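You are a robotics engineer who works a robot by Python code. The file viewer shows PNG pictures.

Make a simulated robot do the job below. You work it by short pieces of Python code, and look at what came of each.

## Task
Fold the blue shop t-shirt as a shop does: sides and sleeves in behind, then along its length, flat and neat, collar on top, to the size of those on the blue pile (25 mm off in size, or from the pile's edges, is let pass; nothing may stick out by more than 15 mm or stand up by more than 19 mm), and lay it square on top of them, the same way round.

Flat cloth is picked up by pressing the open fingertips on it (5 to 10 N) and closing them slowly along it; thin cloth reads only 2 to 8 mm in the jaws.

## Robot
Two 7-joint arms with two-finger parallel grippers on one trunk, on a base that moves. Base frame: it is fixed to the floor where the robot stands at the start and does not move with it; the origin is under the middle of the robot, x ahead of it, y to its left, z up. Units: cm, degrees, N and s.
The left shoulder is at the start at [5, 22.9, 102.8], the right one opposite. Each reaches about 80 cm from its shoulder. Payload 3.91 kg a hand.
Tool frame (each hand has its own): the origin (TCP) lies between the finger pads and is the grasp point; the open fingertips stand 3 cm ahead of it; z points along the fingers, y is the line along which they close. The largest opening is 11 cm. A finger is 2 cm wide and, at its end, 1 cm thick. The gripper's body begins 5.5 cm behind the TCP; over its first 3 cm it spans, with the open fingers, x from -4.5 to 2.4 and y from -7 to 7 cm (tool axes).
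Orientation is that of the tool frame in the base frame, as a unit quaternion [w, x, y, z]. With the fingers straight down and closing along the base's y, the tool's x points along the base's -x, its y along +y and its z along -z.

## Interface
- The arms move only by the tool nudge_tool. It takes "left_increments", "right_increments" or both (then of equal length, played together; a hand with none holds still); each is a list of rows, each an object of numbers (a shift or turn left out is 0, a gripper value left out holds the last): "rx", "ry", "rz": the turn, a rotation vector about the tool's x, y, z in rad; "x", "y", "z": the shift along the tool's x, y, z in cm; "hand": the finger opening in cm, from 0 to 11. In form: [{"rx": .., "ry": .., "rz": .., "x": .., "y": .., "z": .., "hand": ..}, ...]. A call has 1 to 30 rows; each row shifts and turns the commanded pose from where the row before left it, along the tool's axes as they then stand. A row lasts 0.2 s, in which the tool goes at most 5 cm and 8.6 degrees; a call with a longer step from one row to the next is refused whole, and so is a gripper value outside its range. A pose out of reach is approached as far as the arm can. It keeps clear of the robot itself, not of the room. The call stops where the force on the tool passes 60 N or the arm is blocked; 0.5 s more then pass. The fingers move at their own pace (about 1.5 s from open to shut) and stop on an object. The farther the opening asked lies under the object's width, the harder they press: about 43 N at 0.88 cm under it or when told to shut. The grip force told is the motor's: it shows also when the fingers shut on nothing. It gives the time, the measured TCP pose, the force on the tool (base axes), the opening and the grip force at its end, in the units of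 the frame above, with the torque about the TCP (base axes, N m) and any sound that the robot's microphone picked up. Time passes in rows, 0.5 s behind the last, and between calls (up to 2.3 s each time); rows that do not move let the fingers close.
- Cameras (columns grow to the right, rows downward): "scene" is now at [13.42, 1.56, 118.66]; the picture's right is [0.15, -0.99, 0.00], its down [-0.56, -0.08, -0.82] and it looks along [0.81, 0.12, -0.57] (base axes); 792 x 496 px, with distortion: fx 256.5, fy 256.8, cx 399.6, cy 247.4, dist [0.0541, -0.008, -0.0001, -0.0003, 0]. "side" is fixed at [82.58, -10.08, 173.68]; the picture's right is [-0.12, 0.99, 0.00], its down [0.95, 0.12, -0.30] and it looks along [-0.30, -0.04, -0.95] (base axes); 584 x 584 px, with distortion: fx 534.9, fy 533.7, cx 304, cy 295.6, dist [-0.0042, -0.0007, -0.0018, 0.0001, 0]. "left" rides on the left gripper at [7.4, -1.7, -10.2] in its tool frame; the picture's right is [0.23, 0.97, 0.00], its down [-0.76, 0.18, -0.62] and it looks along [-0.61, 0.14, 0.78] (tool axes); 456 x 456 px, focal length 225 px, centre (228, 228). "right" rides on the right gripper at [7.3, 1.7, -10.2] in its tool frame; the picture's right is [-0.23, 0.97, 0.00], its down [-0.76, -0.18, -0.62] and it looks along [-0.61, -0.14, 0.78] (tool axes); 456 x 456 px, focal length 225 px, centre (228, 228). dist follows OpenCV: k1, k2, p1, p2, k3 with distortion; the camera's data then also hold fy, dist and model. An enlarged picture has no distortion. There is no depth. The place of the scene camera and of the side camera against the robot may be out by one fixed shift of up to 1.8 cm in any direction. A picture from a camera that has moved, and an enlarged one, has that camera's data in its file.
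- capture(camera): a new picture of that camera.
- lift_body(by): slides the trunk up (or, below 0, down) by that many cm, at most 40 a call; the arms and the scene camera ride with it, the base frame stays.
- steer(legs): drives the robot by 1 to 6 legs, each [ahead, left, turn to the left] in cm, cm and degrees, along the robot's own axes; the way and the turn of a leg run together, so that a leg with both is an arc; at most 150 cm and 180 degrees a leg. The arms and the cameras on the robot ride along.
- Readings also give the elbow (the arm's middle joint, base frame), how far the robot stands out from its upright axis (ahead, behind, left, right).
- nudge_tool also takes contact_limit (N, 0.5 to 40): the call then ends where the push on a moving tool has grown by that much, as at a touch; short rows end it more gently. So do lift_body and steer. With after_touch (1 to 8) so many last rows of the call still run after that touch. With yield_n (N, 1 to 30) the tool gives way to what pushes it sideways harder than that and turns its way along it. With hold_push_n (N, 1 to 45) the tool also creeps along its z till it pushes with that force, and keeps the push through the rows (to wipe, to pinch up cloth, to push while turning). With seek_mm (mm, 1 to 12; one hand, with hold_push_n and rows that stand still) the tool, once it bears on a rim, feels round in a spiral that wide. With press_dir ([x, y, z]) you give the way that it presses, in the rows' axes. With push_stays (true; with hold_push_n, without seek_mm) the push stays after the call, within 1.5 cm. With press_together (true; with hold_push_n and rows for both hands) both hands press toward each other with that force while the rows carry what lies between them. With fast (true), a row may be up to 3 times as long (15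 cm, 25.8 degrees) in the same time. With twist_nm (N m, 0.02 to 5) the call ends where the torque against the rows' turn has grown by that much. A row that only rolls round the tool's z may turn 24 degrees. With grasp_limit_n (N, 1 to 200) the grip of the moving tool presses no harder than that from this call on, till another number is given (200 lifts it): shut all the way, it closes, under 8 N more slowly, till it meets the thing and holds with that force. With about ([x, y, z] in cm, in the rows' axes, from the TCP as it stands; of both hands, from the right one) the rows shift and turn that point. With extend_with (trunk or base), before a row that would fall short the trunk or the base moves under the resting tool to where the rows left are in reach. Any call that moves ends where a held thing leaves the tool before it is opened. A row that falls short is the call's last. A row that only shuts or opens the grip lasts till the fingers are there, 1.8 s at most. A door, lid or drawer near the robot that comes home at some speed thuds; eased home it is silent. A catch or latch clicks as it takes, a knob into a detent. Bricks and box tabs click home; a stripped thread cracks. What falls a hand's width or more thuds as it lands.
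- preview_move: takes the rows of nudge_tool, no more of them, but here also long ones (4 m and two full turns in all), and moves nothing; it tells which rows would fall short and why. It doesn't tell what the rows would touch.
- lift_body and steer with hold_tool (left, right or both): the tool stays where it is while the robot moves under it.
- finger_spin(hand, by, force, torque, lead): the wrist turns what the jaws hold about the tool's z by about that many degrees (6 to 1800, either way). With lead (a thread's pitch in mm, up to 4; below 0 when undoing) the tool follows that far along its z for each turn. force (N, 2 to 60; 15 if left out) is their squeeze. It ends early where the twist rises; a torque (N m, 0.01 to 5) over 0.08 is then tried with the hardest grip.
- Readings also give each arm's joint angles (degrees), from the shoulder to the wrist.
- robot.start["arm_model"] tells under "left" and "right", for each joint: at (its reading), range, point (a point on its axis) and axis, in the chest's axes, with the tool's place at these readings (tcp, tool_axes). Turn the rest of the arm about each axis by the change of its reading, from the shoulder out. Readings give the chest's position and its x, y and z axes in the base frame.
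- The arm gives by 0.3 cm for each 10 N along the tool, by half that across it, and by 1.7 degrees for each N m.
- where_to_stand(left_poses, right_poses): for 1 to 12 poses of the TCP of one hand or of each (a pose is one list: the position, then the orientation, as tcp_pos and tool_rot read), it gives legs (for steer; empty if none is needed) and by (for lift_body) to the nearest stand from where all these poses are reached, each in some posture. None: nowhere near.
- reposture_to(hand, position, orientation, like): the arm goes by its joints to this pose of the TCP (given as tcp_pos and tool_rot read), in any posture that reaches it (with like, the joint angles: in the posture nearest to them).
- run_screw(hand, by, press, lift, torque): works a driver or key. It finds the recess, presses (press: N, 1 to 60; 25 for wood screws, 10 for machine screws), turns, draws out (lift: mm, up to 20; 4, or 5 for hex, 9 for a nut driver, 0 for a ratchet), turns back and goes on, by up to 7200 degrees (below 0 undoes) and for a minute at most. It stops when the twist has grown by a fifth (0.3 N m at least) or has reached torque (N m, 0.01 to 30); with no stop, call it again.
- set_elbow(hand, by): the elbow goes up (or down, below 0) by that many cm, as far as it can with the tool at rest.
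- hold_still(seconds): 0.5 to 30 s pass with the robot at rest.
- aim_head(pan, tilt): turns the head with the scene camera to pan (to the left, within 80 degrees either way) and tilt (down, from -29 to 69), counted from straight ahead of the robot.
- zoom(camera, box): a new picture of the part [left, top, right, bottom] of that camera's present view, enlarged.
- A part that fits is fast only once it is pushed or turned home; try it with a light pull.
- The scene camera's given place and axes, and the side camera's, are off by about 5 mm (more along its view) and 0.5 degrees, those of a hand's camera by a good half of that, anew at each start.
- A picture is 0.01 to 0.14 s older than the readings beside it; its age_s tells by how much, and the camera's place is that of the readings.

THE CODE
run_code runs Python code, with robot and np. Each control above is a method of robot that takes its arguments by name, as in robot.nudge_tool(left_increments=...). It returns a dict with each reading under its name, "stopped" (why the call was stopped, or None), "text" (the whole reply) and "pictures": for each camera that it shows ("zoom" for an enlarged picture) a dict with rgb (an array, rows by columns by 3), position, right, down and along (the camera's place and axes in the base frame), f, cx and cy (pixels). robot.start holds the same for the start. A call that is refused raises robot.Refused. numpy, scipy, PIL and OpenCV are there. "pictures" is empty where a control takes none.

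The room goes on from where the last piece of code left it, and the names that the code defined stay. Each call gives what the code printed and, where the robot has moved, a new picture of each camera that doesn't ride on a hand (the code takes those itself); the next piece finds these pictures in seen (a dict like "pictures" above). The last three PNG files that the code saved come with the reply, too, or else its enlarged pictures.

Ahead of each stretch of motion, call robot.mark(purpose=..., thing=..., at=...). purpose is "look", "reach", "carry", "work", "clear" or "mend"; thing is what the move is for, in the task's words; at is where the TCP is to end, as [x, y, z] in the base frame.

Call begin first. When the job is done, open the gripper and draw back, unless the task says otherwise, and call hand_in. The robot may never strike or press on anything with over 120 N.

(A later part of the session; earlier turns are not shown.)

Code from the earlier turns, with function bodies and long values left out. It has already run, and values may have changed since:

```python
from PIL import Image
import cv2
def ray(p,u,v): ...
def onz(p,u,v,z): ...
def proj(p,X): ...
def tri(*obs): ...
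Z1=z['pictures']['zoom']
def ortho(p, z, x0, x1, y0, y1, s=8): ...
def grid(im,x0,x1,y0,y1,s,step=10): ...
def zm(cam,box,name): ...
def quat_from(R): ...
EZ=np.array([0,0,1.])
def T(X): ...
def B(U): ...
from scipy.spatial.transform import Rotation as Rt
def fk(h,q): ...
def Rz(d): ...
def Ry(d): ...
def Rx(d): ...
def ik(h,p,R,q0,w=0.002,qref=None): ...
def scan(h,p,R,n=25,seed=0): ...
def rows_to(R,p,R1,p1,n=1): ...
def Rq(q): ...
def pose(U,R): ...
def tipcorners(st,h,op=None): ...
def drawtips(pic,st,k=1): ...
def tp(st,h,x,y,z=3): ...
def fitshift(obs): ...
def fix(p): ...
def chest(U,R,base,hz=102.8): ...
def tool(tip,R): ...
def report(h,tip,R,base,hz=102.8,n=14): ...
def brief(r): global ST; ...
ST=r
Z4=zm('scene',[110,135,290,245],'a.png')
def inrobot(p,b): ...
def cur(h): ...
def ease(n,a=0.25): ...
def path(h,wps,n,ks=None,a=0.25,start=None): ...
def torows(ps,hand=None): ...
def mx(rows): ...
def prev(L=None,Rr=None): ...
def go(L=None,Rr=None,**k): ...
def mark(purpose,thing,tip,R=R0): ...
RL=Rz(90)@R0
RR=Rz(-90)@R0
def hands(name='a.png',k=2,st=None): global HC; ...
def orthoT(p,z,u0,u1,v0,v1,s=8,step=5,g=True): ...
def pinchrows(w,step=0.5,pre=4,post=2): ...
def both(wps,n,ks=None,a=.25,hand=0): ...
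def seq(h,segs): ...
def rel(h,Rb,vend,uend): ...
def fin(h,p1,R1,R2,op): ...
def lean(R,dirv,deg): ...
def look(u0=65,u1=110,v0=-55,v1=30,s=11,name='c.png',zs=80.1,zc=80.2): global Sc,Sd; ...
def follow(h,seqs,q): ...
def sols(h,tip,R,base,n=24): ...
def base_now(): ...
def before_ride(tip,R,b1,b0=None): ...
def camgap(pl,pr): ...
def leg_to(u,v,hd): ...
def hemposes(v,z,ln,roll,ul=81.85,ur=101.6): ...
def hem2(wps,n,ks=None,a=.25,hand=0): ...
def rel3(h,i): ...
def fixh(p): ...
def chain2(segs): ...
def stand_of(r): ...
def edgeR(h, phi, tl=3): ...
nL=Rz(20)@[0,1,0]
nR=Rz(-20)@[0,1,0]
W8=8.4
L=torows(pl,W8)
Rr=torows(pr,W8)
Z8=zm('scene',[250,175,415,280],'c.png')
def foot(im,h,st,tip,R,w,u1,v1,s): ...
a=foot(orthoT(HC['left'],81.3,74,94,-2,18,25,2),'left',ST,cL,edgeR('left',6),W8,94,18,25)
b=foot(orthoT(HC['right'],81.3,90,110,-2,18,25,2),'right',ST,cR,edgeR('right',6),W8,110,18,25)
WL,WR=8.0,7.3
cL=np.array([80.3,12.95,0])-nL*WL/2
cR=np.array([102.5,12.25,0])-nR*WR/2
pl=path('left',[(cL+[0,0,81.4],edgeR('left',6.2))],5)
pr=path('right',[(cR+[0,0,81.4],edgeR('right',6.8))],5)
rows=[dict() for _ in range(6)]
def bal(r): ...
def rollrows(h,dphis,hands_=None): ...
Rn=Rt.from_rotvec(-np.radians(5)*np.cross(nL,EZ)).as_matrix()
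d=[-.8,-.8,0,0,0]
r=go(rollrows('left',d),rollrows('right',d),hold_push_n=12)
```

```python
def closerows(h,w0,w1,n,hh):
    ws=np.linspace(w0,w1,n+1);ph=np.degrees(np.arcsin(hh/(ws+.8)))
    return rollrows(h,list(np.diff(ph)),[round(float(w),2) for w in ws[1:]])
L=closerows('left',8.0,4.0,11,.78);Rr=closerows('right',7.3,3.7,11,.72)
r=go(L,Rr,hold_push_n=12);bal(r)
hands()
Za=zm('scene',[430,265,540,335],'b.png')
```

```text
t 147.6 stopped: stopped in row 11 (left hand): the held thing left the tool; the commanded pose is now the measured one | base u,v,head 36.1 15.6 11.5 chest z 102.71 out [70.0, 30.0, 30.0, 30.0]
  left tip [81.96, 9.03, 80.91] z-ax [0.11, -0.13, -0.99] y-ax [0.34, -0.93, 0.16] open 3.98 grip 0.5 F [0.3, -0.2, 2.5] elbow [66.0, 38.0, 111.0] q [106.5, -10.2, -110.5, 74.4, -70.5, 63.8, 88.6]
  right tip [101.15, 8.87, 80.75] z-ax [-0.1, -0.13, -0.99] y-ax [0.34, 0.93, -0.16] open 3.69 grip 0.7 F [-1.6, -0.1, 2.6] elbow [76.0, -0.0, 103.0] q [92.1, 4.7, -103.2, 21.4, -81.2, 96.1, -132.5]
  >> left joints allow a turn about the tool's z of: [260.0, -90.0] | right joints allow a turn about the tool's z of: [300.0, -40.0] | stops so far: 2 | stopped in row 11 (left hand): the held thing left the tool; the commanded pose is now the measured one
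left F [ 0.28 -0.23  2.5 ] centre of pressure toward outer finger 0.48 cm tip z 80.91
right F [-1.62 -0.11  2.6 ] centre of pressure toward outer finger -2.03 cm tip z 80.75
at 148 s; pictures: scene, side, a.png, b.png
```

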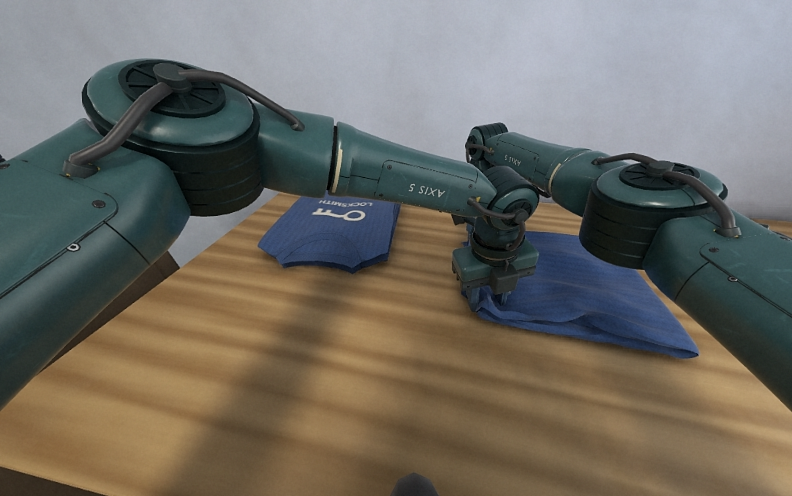

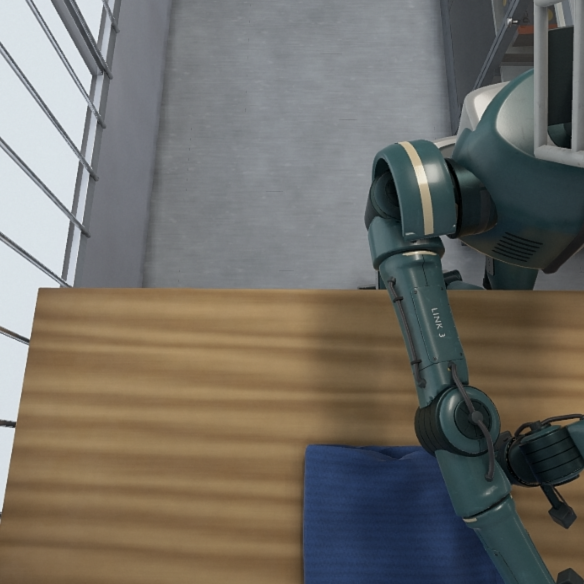

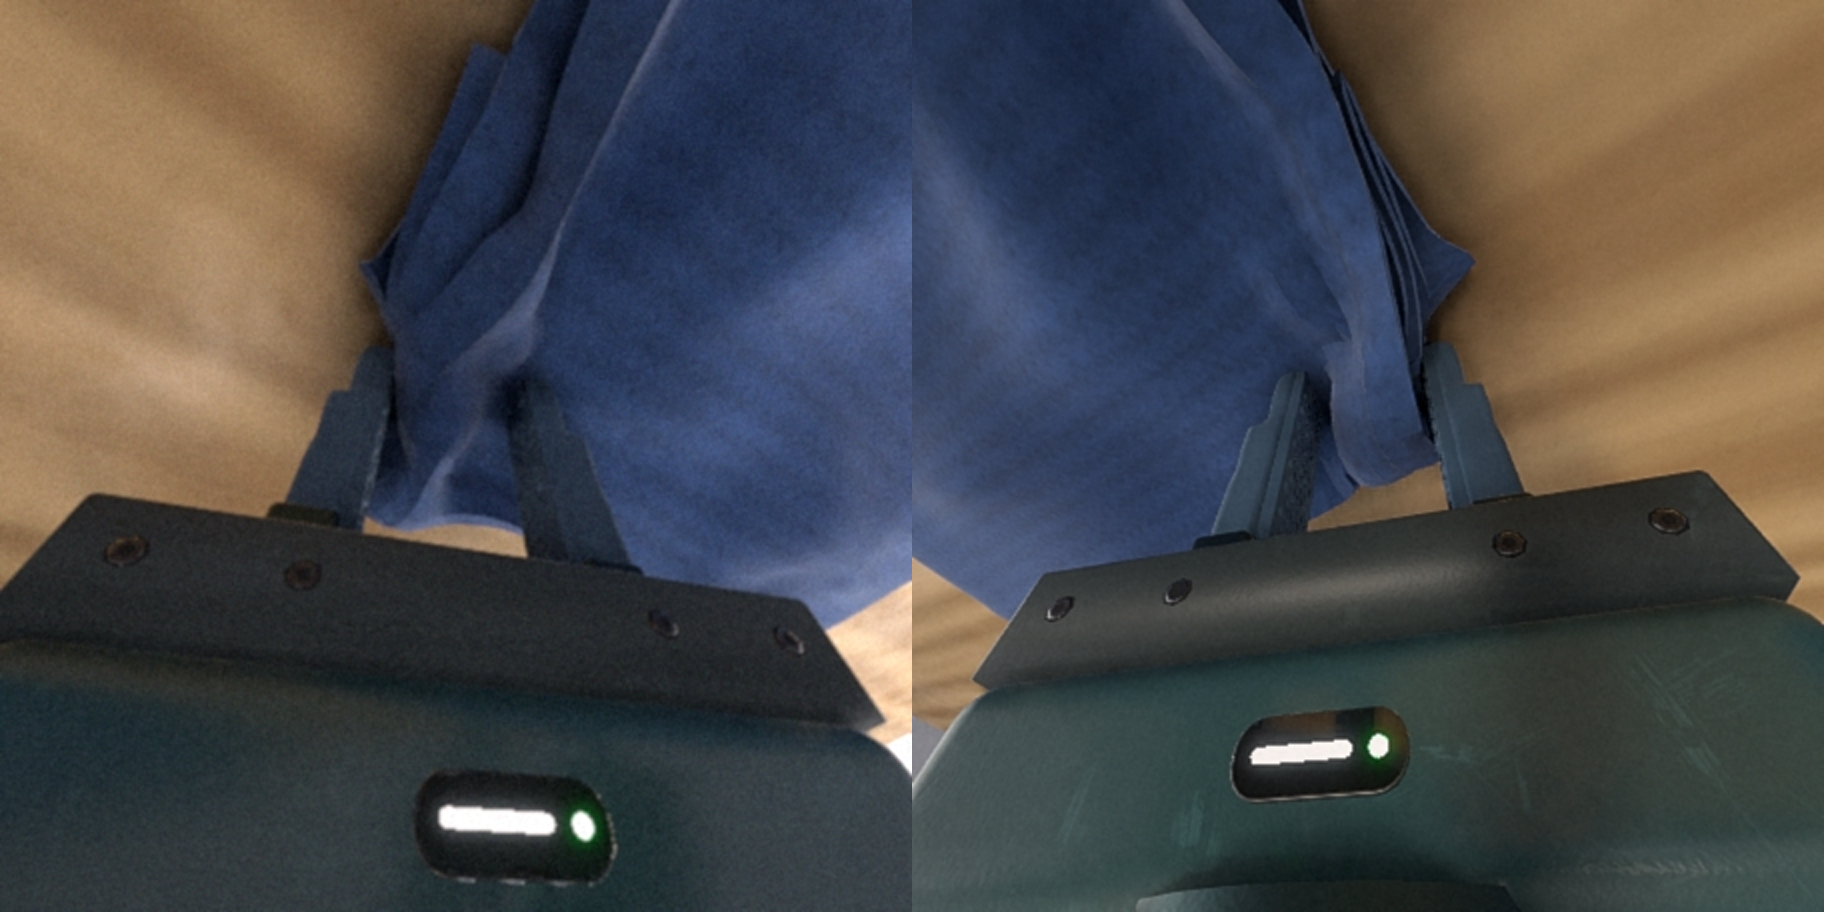

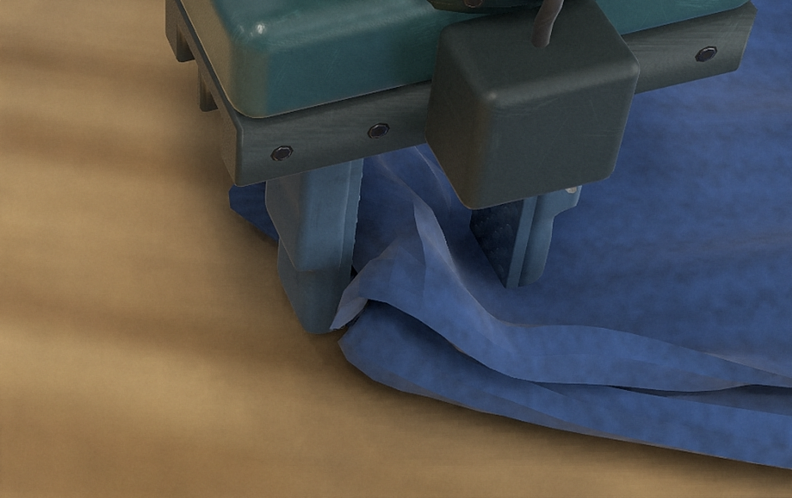

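```python
still=[dict() for _ in range(3)]
L=still+closerows('left',4.0,2.2,5,.76)+[dict(hand=1.6),dict(hand=0.0),dict(hand=0.0)]
Rr=still+closerows('right',3.7,2.1,5,.70)+[dict(hand=1.6),dict(hand=0.0),dict(hand=0.0)]
t=prev(L,Rr)
if 'every row' in t:
    r=go(L,Rr,hold_push_n=12);bal(r)
    hands()
    Za=zm('scene',[430,265,540,335],'b.png')
```

```text
L 11 (np.float64(0.08), np.float64(1.6))
R 11 (np.float64(0.07), np.float64(1.4))
every row is in reach
t 149.5 stopped: None | base u,v,head 36.1 15.6 11.5 chest z 102.77 out [70.0, 30.0, 30.0, 30.0]
  left tip [81.96, 9.07, 80.86] z-ax [0.13, -0.18, -0.97] y-ax [0.34, -0.91, 0.22] open 2.6 grip 2.3 F [-0.3, 0.1, 13.7] elbow [67.0, 39.0, 111.0] q [106.2, -7.6, -110.5, 77.7, -72.1, 59.7, 90.0]
  right tip [101.04, 8.8, 80.62] z-ax [-0.11, -0.18, -0.98] y-ax [0.33, 0.92, -0.2] open 2.52 grip 3.5 F [0.7, 0.7, 10.6] elbow [75.0, 2.0, 103.0] q [90.8, -0.4, -104.4, 12.3, -82.4, 97.8, -136.6]
  >> right hand out of reach, approached as far as the arm can: row 7 (row 7: the arm is stretched; short by 0.0 cm and 1.0 degrees) | left joints allow a turn about the tool's z of: [260.0, -100.0] | right joints allow a turn about the tool's z of: [310.0, 0.0] | stops so far: 2
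left F [-0.29  0.13 13.7 ] centre of pressure toward outer finger 2.11 cm tip z 80.86
right F [ 0.69  0.73 10.6 ] centre of pressure toward outer finger 0.33 cm tip z 80.62
at 151 s; pictures: scene, side, a.png, b.png
```

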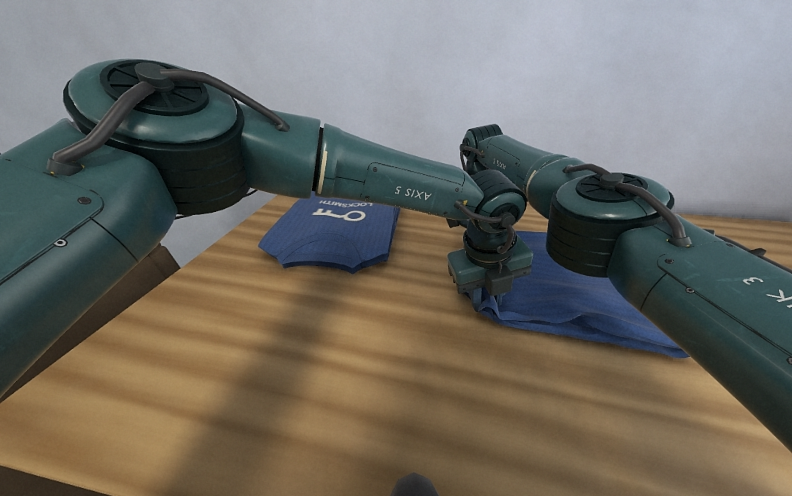

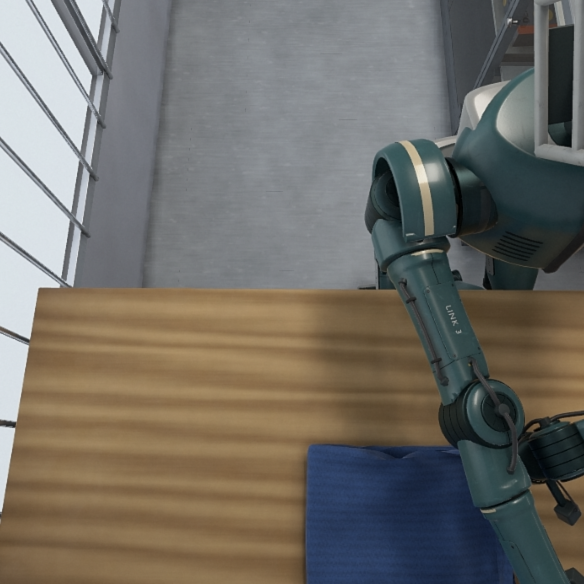

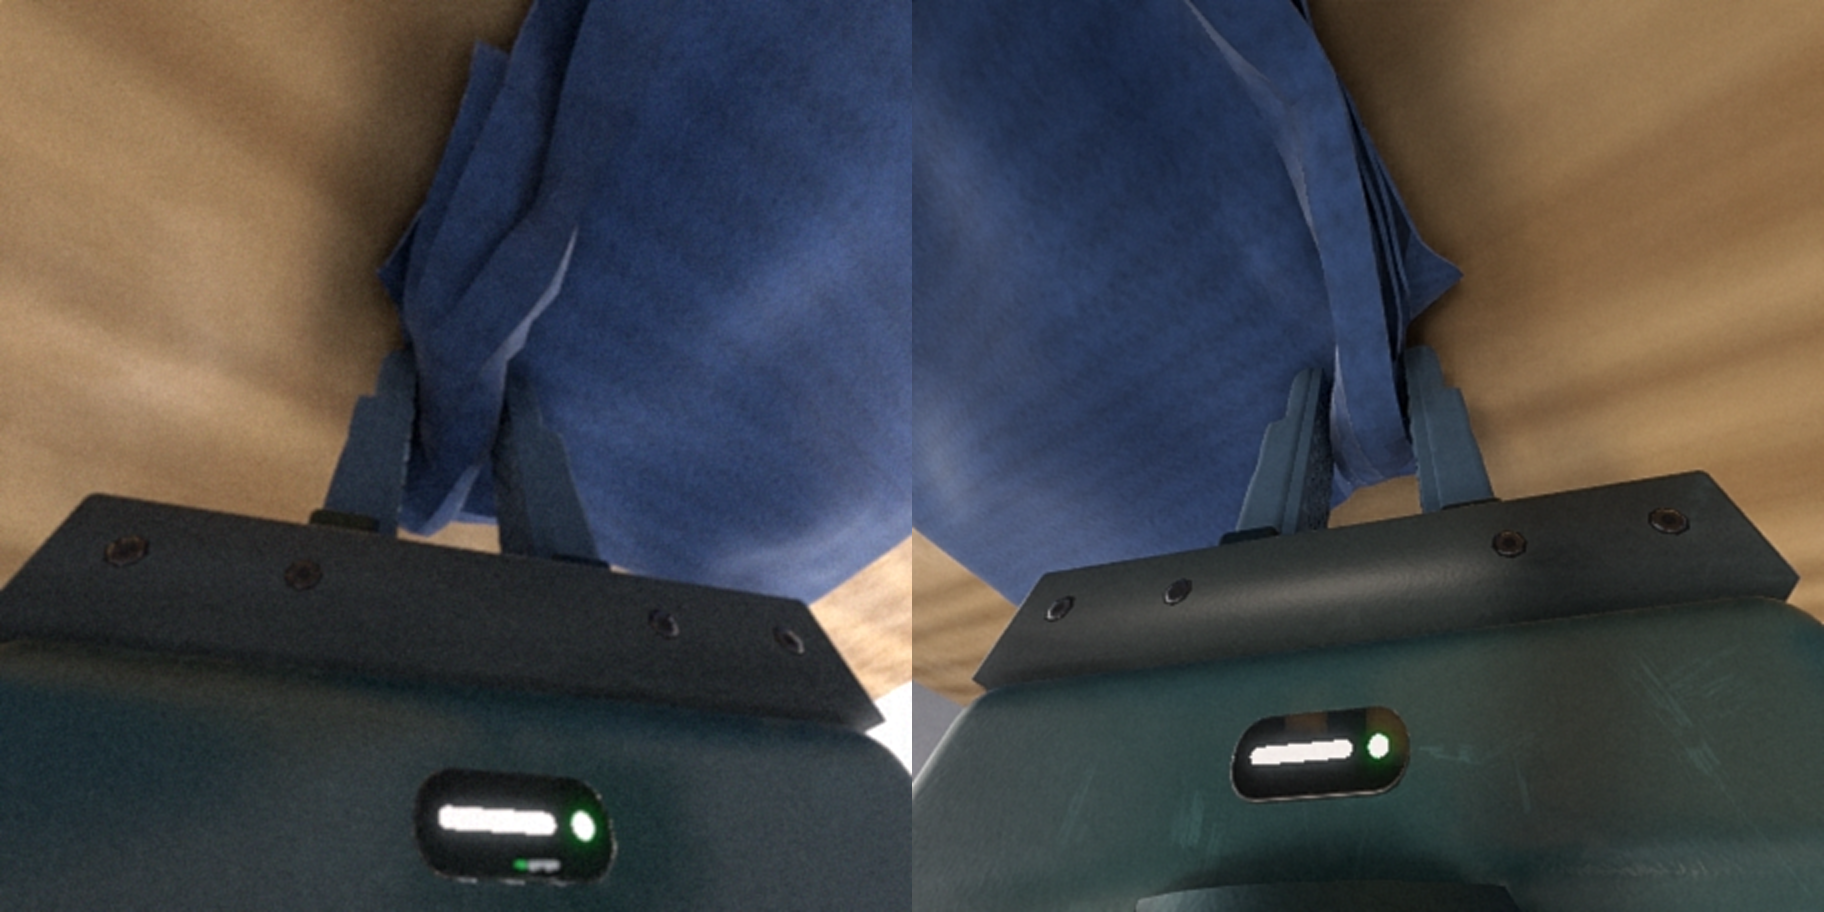

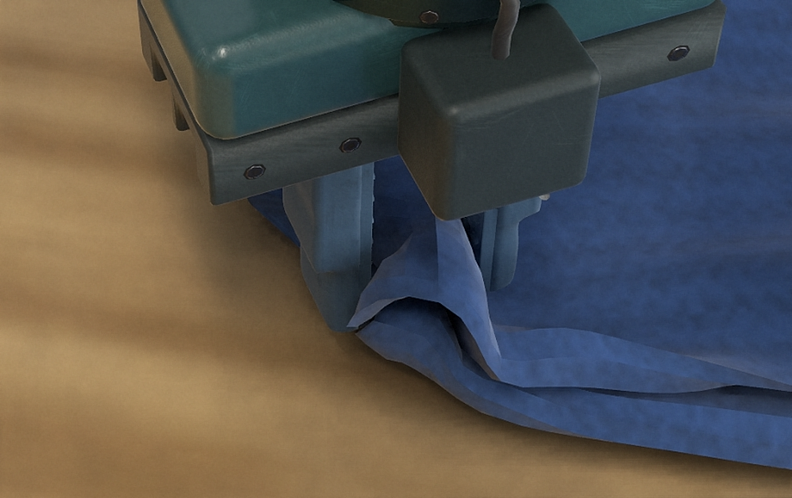

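```python
rows=[dict(hand=x) for x in (2.0,1.4,0.0,0.0)]
r=go(rows,rows,hold_push_n=12);bal(r)
hands()
Za=zm('scene',[430,265,540,335],'b.png')
```

```text
t 159.2 stopped: None | base u,v,head 36.1 15.6 11.5 chest z 102.76 out [70.0, 30.0, 30.0, 30.0]
  left tip [82.07, 8.81, 80.97] z-ax [0.14, -0.2, -0.97] y-ax [0.34, -0.91, 0.23] open 0.81 grip 34.2 F [2.7, -2.9, 13.3] elbow [67.0, 39.0, 111.0] q [106.2, -7.4, -110.4, 78.0, -72.5, 58.8, 90.2]
  right tip [100.82, 8.54, 80.7] z-ax [-0.12, -0.19, -0.98] y-ax [0.33, 0.92, -0.22] open 0.86 grip 15.1 F [-4.0, -2.1, 13.3] elbow [75.0, 3.0, 103.0] q [90.6, -1.0, -104.6, 11.0, -82.6, 98.6, -137.1]
  >> left joints allow a turn about the tool's z of: [260.0, -100.0] | right joints allow a turn about the tool's z of: [310.0, -30.0] | stops so far: 2
left F [ 2.68 -2.93 13.3 ] centre of pressure toward outer finger -0.38 cm tip z 80.97
right F [-3.96 -2.06 13.3 ] centre of pressure toward outer finger -0.68 cm tip z 80.70
at 159 s; pictures: scene, side, a.png, b.png
```

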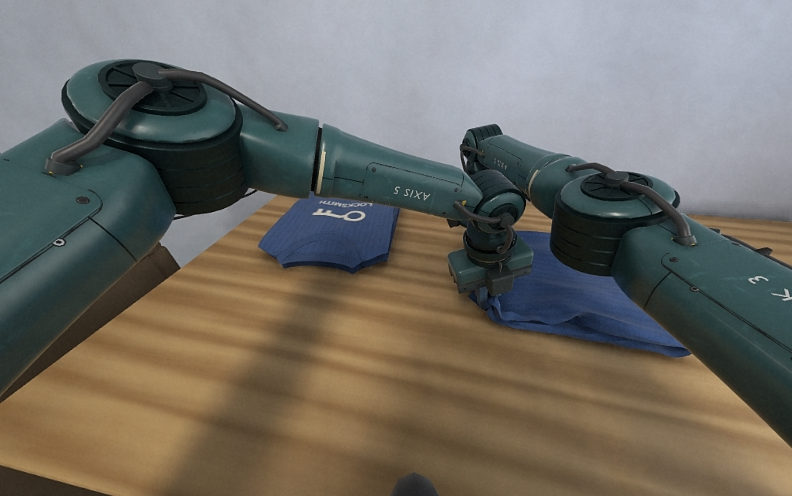

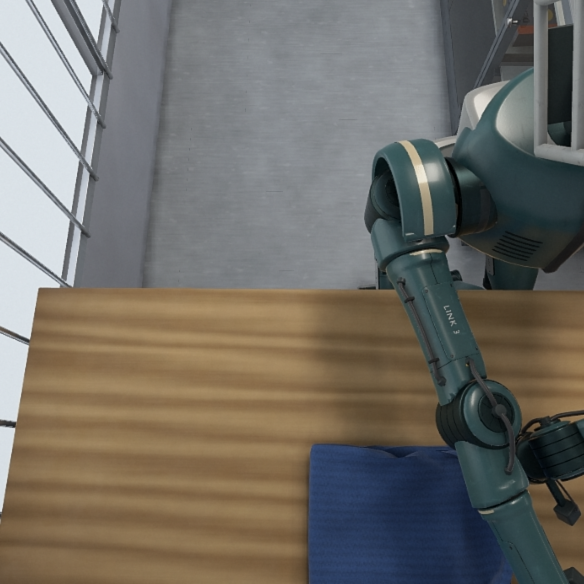

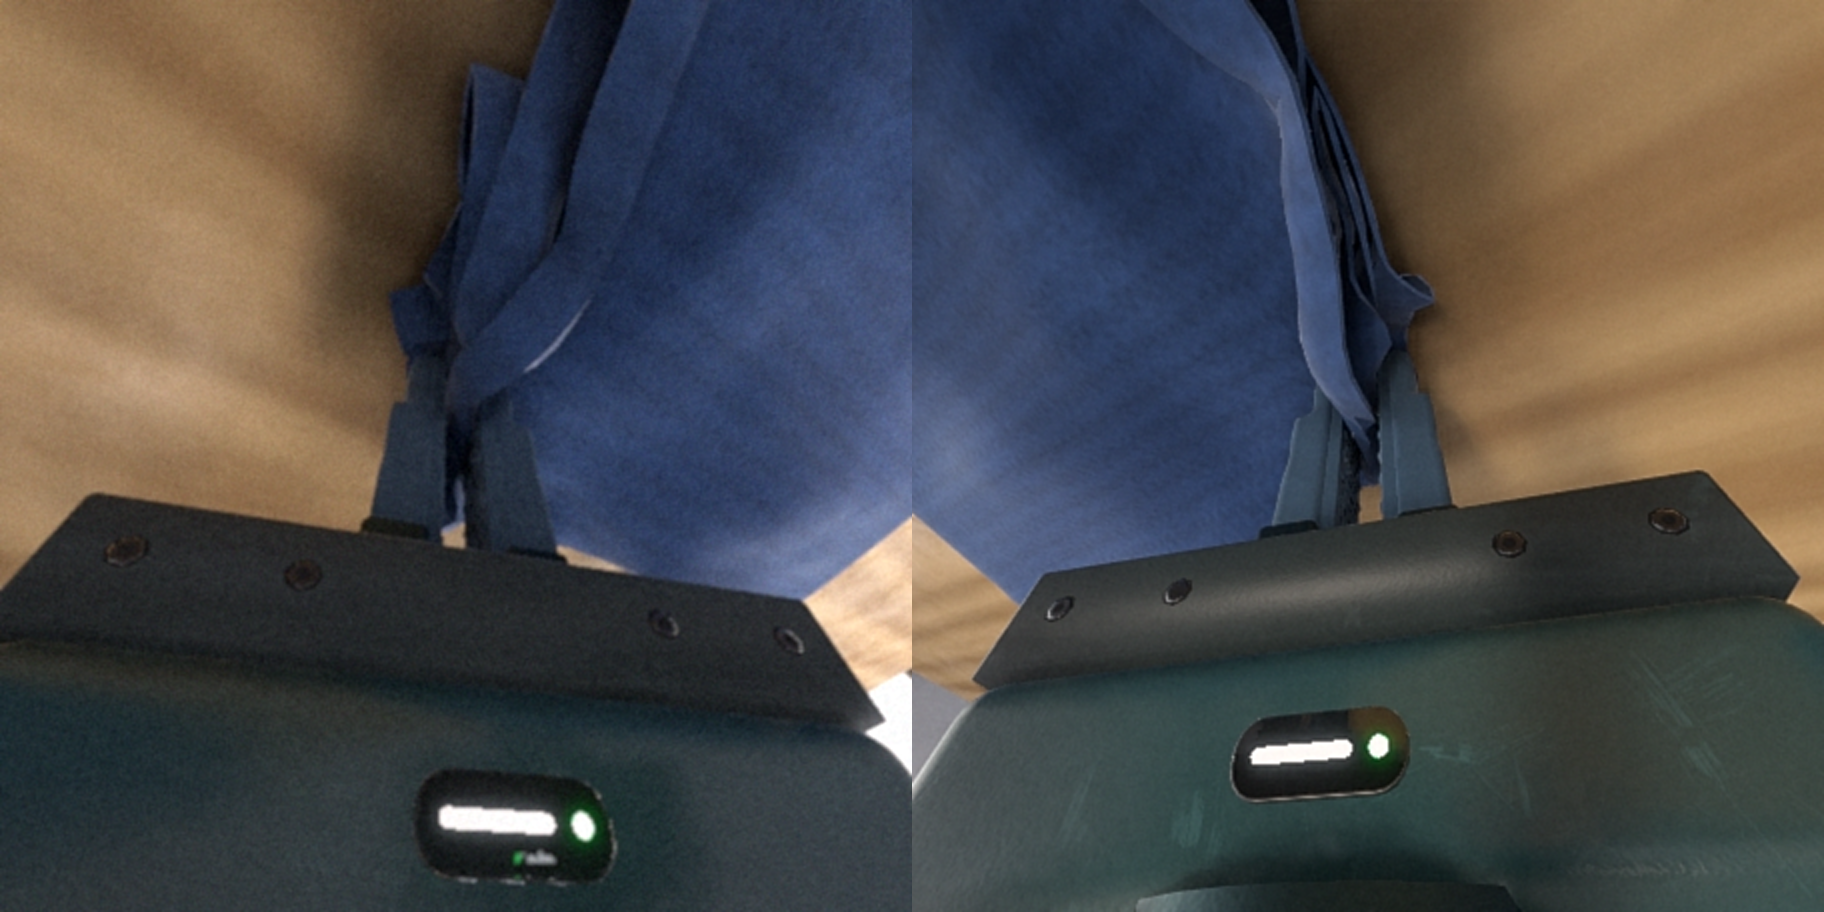

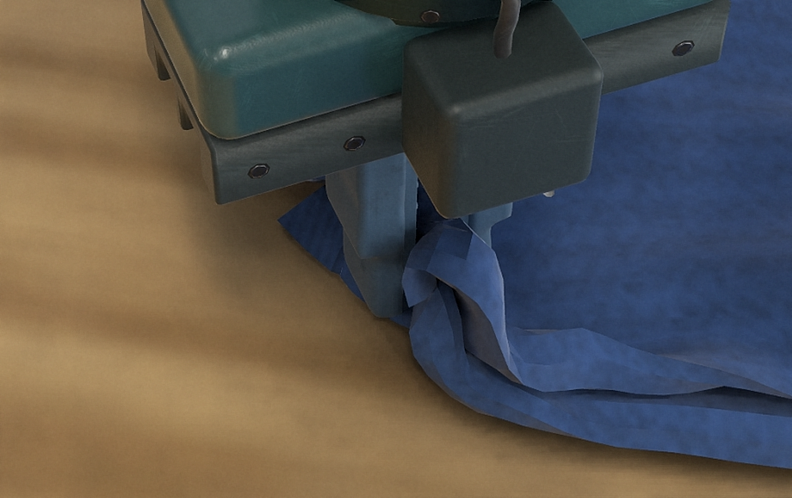

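```python
pl0,Rl0=cur('left');pr0,Rr0=cur('right')
M=Ry(-8)@Rx(6)
pl=path('left',[(pl0+[0.1,-.6,3],Ry(-3)@Rx(3)@Rl0),(pl0+[-.3,-3,10.5],M@Rl0)],10,a=.35);pr=path('right',[(pr0+[-.4,-.5,3],Ry(-3)@Rx(3)@Rr0),(pr0+[-1.2,-2.9,10.7],M@Rr0)],10,a=.35)
print(camgap(pl,pr))
L=torows(pl,0);Rr=torows(pr,0);t=prev(L,Rr)
if 'every row' in t:
    mark('carry','folded blue t-shirt',pl0+[-.3,-3,10.5],M@Rl0)
    r=go(L,Rr)
    hands()
    Za=zm('scene',[440,200,660,360],'b.png')
```

```text
[8.3 8.3 8.1 8.  7.8 7.7 7.6 7.6 7.6 7.7 7.7]
L 10 (np.float64(1.69), np.float64(1.8))
R 10 (np.float64(1.74), np.float64(1.7))
every row is in reach
t 161.7 stopped: None | base u,v,head 36.1 15.6 11.5 chest z 102.81 out [66.0, 30.0, 30.0, 40.0]
  left tip [81.82, 5.85, 90.7] z-ax [0.26, -0.09, -0.96] y-ax [0.31, -0.93, 0.17] open 0.7 grip 30.6 F [0.2, -0.7, -0.7] elbow [64.0, 35.0, 116.0] q [118.3, -14.1, -104.5, 73.6, -70.4, 69.4, 92.9]
  right tip [99.88, 5.77, 90.63] z-ax [0.02, -0.07, -1.0] y-ax [0.35, 0.93, -0.06] open 0.75 grip 11.0 F [-0.1, 0.0, -0.3] elbow [75.0, -10.0, 110.0] q [104.2, 22.9, -99.9, 52.2, -81.0, 96.7, -120.1]
  >> left joints allow a turn about the tool's z of: [260.0, -80.0] | right joints allow a turn about the tool's z of: [290.0, -50.0] | stops so far: 2
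at 163 s; pictures: scene, side, a.png, b.png
```

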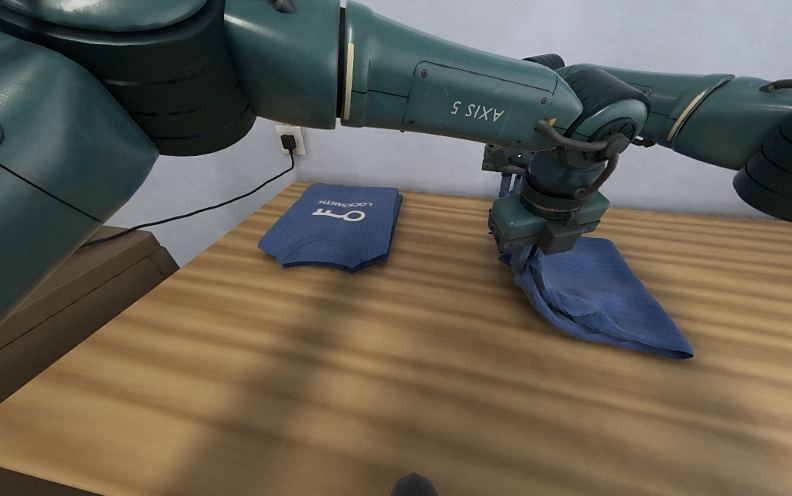

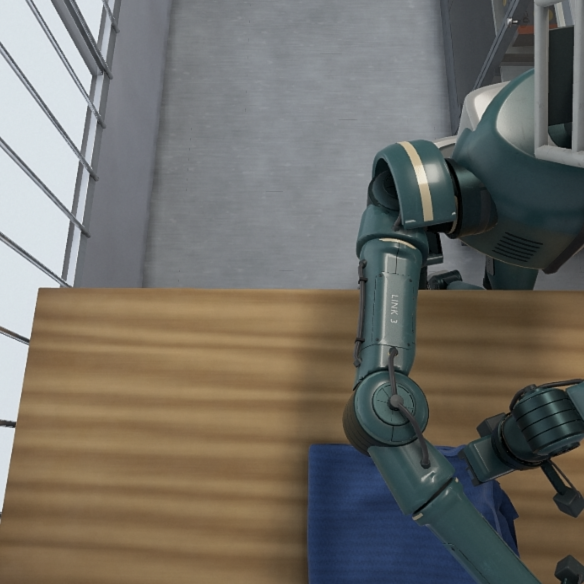

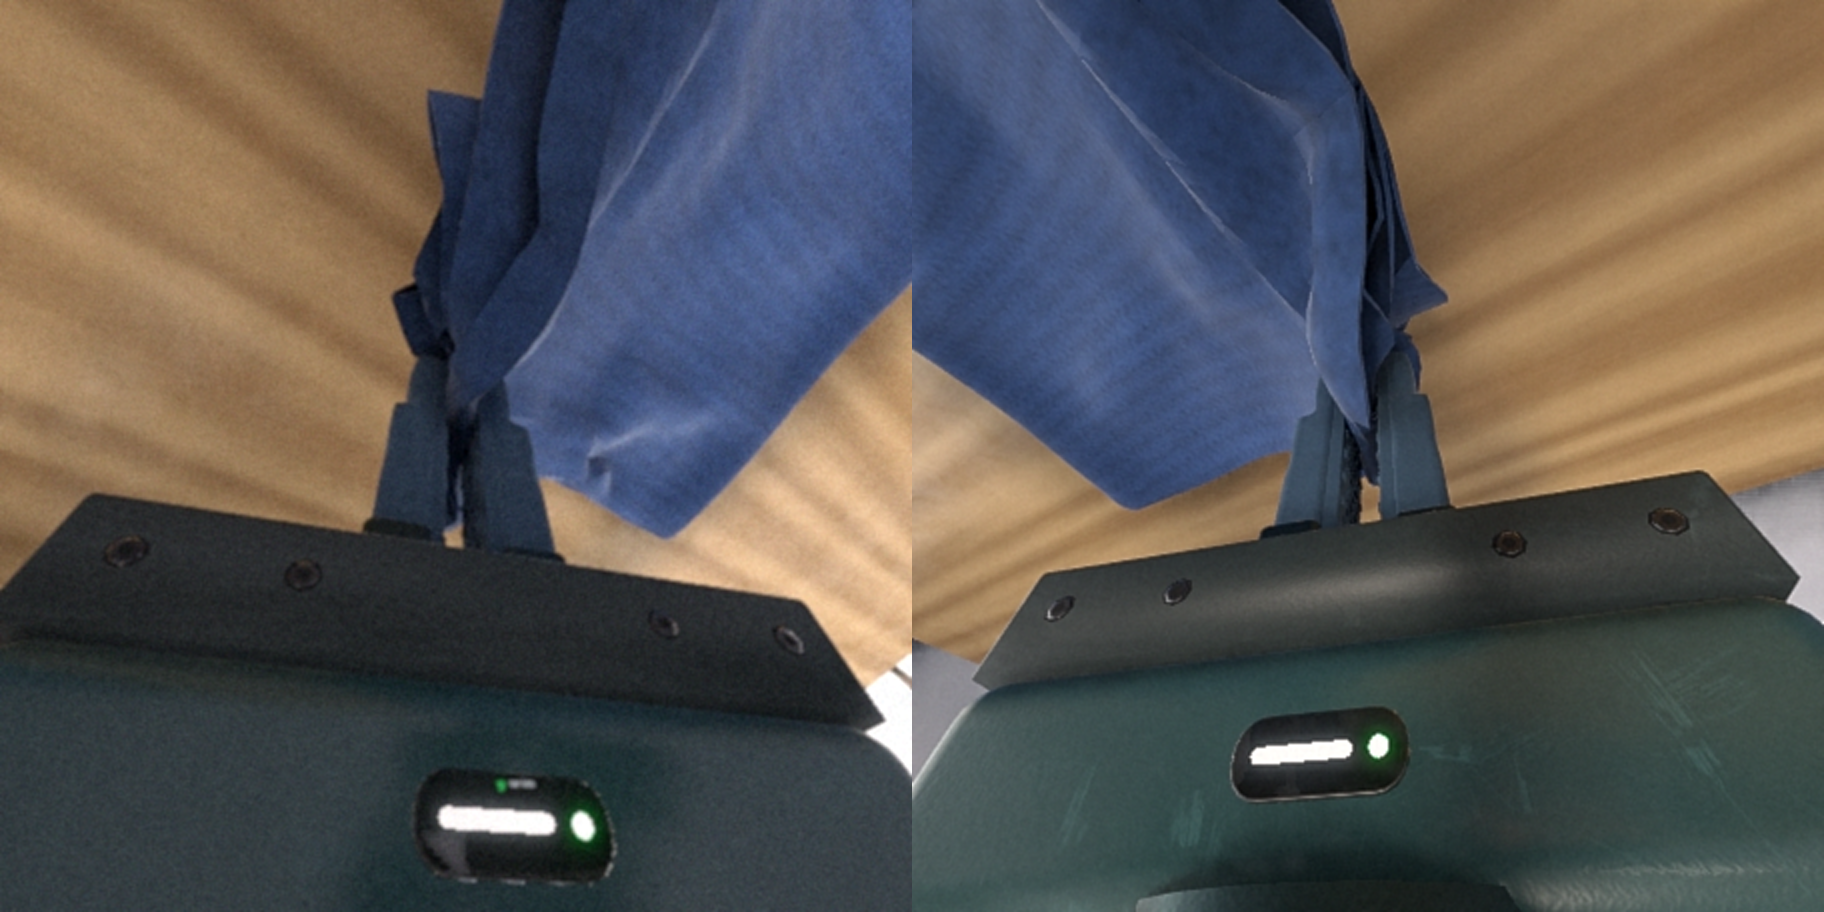

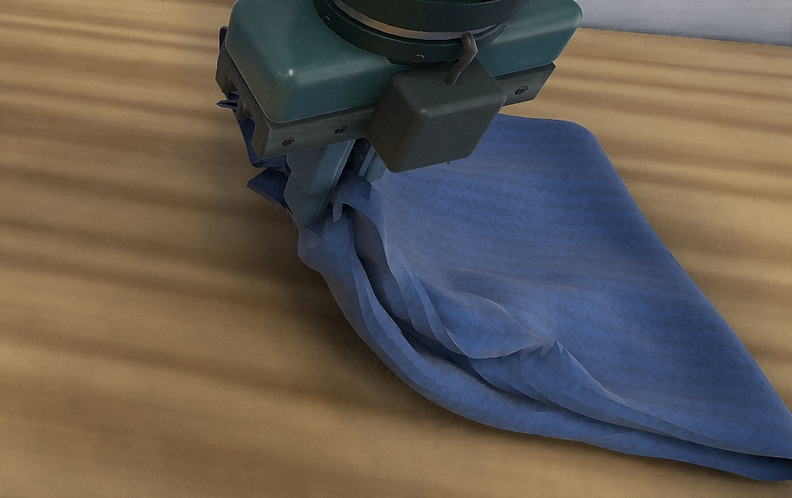

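```python
SPN=18.0
def pk(c,psi,th,tl,tr,sp=None,yl=0,yr=0):
    sp=sp or SPN;c=np.array(c,float);w=Rz(psi)@[0,1,0]
    return (c+w*sp/2,Rz(psi+yl)@Ry(-th)@Rx(-tl)@RL),(c-w*sp/2,Rz(psi+yr)@Ry(-th)@Rx(tr)@RR)
def carry(W,n,ks=None,a=.25,hand=0):
    pl=path('left',[w[0] for w in W],n,ks,a);pr=path('right',[w[1] for w in W],n,ks,a)
    sp=[np.linalg.norm(x[0]-y[0]) for x,y in zip(pl,pr)]
    print('camgap',camgap(pl,pr).min(),'span %.1f..%.1f'%(min(sp),max(sp)))
    return torows(pl,hand),torows(pr,hand)
W=[pk([90,2.5,102.5],90,0,20,-8,yl=12,yr=-12),pk([88.5,3,113.5],84,6,24,-12,yl=6,yr=-6)]
L,Rr=carry(W,15,ks=[0,.5,1],a=.3);t=prev(L,Rr)
if 'every row' in t:
    mark('carry','folded blue t-shirt',*W[-1][0])
    r=go(L,Rr)
    hands()
    Za=zm('scene',[420,100,700,380],'b.png')
```

```text
camgap 6.9 span 18.0..18.1
L 15 (np.float64(2.34), np.float64(2.7))
R 15 (np.float64(2.33), np.float64(2.1))
left hand would fall short: row 6, 7, 8, 9 (row 6: joint 2 at its end (1 is at the shoulder); short by 1.0 cm and 1.0 degrees; the last pose is in reach with the trunk moved by 15.0 cm; with extend_with the robot looks for a place from which the rows are in reach)
at 163 s; pictures: scene, side
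```

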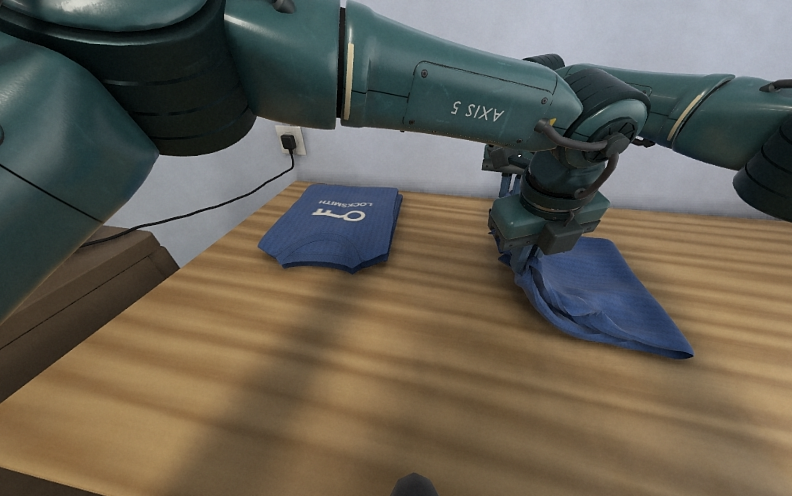

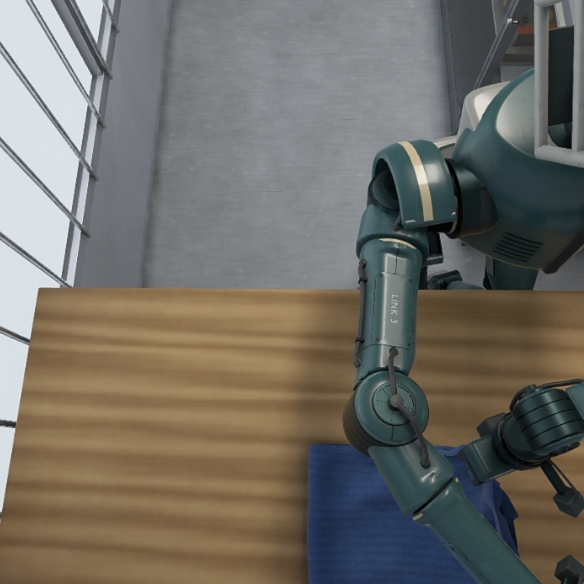

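```python
W=[pk([90,6,102.5],89,-3,21,-8,yl=12,yr=-12),pk([88,8,113.5],80,2,25,-12,yl=6,yr=-6)]
L,Rr=carry(W,15,ks=[0,.5,1],a=.3);t=prev(L,Rr)
if 'every row' in t:
    mark('carry','folded blue t-shirt',*W[-1][0])
    r=go(L,Rr)
    hands()
    Za=zm('scene',[380,80,700,400],'b.png')
```

```text
camgap 7.2 span 17.9..18.1
L 15 (np.float64(2.22), np.float64(3.1))
R 15 (np.float64(2.25), np.float64(1.8))
every row is in reach
t 166.2 stopped: None | base u,v,head 36.1 15.6 11.5 chest z 102.81 out [61.0, 30.0, 30.0, 36.0]
  left tip [79.13, 9.57, 113.49] z-ax [0.43, 0.0, -0.9] y-ax [-0.07, -1.0, -0.03] open 0.7 grip 29.7 F [0.6, -0.1, -1.2] elbow [58.0, 36.0, 125.0] q [138.2, -10.2, -89.3, 63.1, -66.5, 92.8, 60.5]
  right tip [96.89, 6.41, 113.5] z-ax [0.21, -0.02, -0.98] y-ax [0.27, 0.96, 0.04] open 0.75 grip 11.5 F [-0.1, -0.1, -0.5] elbow [71.0, -8.0, 120.0] q [124.7, 17.9, -93.2, 42.9, -80.9, 110.2, -127.8]
  >> left joints allow a turn about the tool's z of: [230.0, -120.0] | right joints allow a turn about the tool's z of: [300.0, -40.0] | stops so far: 2
at 167 s; pictures: scene, side, a.png, b.png
```

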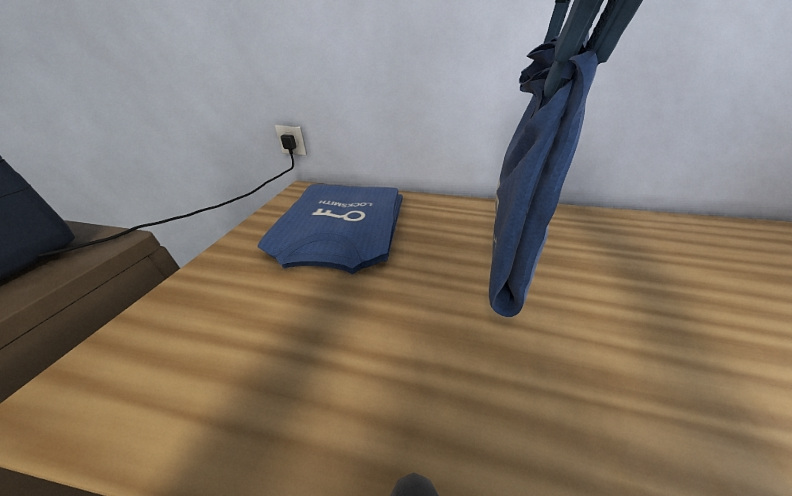

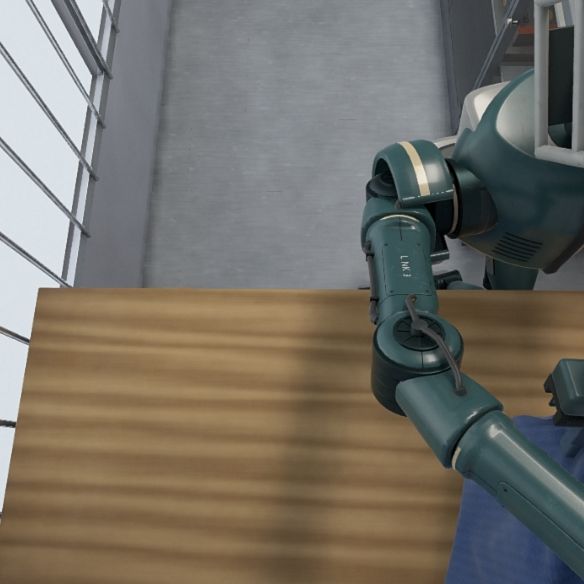

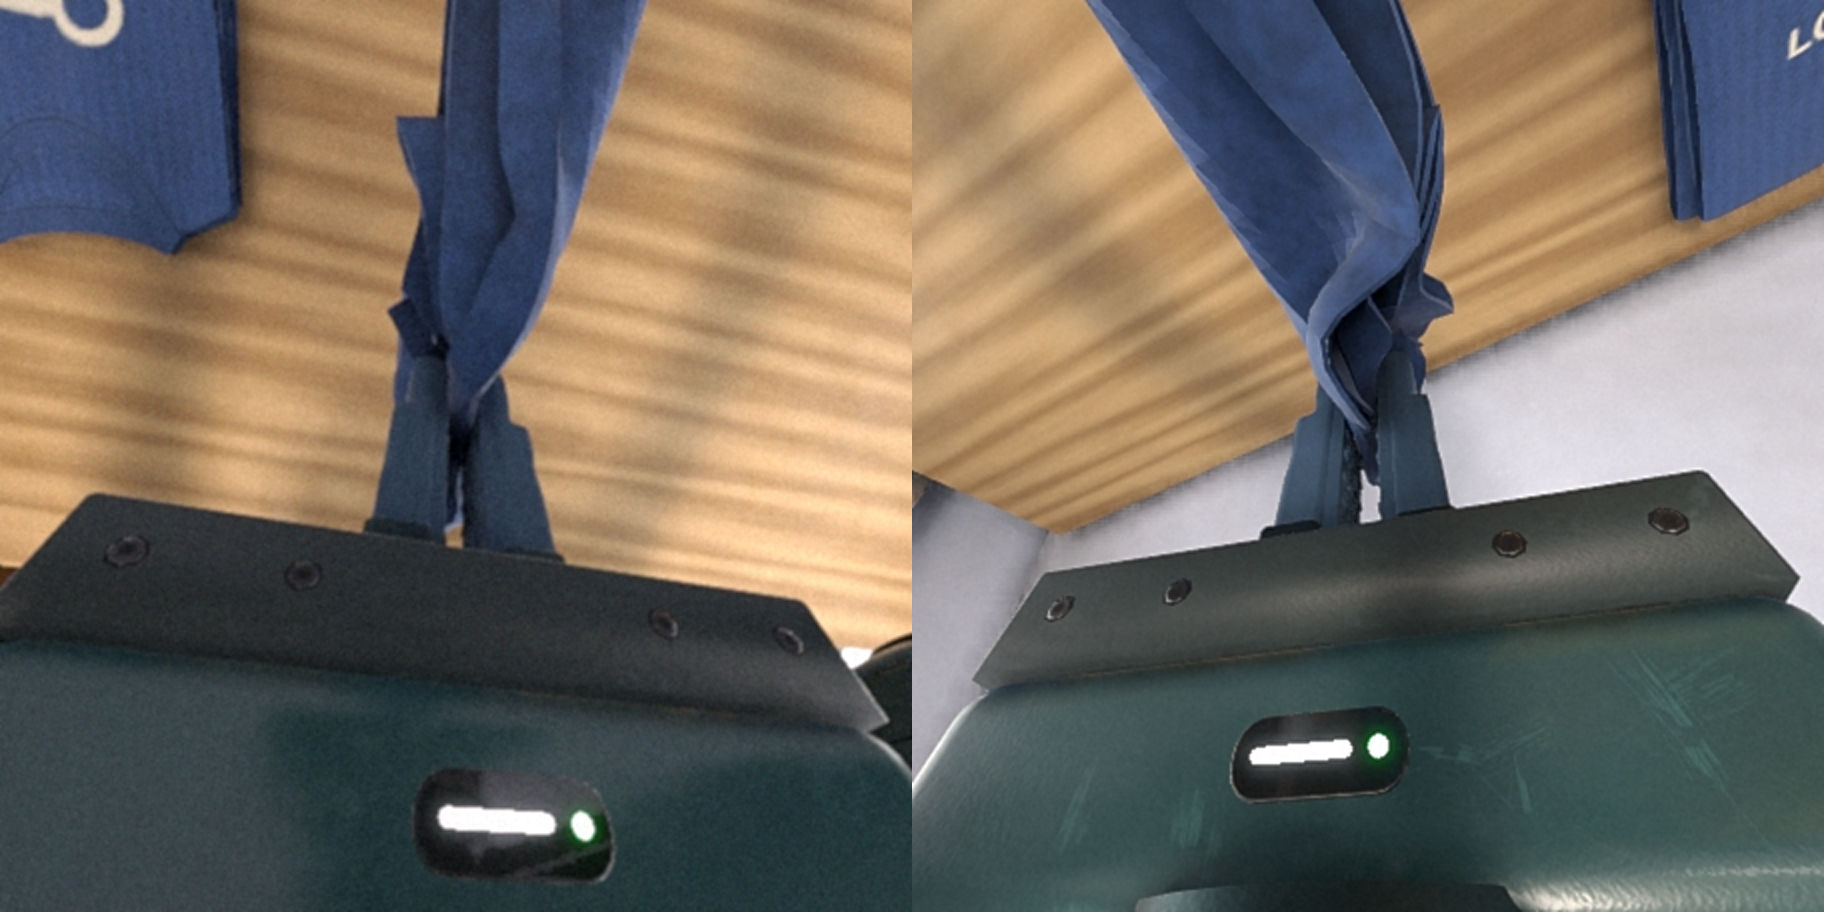

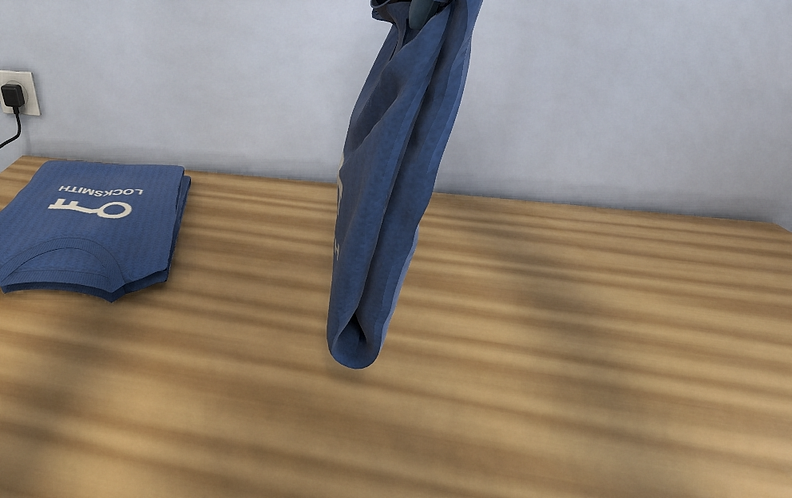

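```python
Sc=fixh(robot.capture(camera='scene')['pictures']['scene'])
for uu in (74,75.5,77):
    out=[]
    for nm,(u,v) in {'bottom':(505,317),'leftmost':(489,296),'rightmost':(524,298)}.items():
        o,d=ray(Sc,u,v);o=T(o);d=T(d);out.append(o+d*(uu-o[0])/d[0])
    print(uu,out)
Za=zm('scene',[480,10,640,170],'a.png')
Zb=zm('scene',[440,150,600,330],'b.png')
PILE={}
for k,(a,c,d) in {'shL':((112,312),(35,344),(40,339)),'colL':((199,354),(126,392),(144,422)),'colR':((447,346),(411,377),(483,440)),'shR':((563,300),(561,322),(650,371)),'farR':((626,143),(692,127),(701,62)),'lo shR':((573,335),(574,355),(651,404)),'lo colR':((453,372),(422,403),(486,470)),'lo colL':((212,375),(153,413),(161,441)),'lo farR':((647,167),(717,153),(723,94)),'keytip':((301,227),(296,232),(293,187)),'farL':((291,149),(328,137),(290,45))}.items():
    X,e=tri((fixh(Z1),*a),(fixh(Z4),*c),(fixh(Z8),*d));PILE[k]=T(X);print(k,T(X),e)
```

```text
74 [array([74.  ,  8.24, 87.61]), array([74.  , 11.14, 91.32]), array([74.  ,  6.93, 91.92])]
75.5 [array([75.5 ,  7.64, 85.81]), array([75.5 , 10.71, 89.75]), array([75.5 ,  6.25, 90.38])]
77 [array([77.  ,  7.04, 84.02]), array([77.  , 10.28, 88.17]), array([77.  ,  5.57, 88.84])]
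shL [85.09 56.25 84.37] [0.11, 0.09, 0.16]
colL [82.18 49.71 83.07] [0.09, 0.09, 0.11]
colR [83.9  35.18 83.02] [0.12, 0.08, 0.15]
shR [89.01 29.21 83.71] [0.22, 0.09, 0.14]
farR [118.94  32.99  84.28] [0.11, 0.06, 0.07]
lo shR [89.47 29.36 81.19] [0.14, 0.11, 0.21]
lo colR [83.82 35.21 81.33] [0.15, 0.13, 0.16]
lo colL [83.01 49.98 81.19] [0.08, 0.06, 0.11]
lo farR [118.68  31.49  82.33] [0.07, 0.02, 0.05]
keytip [99.54 51.2  84.36] [0.15, 0.1, 0.13]
farL [116.17  59.71  84.4 ] [0.26, 0.15, 0.22]
at 167 s; pictures: a.png, b.png
```

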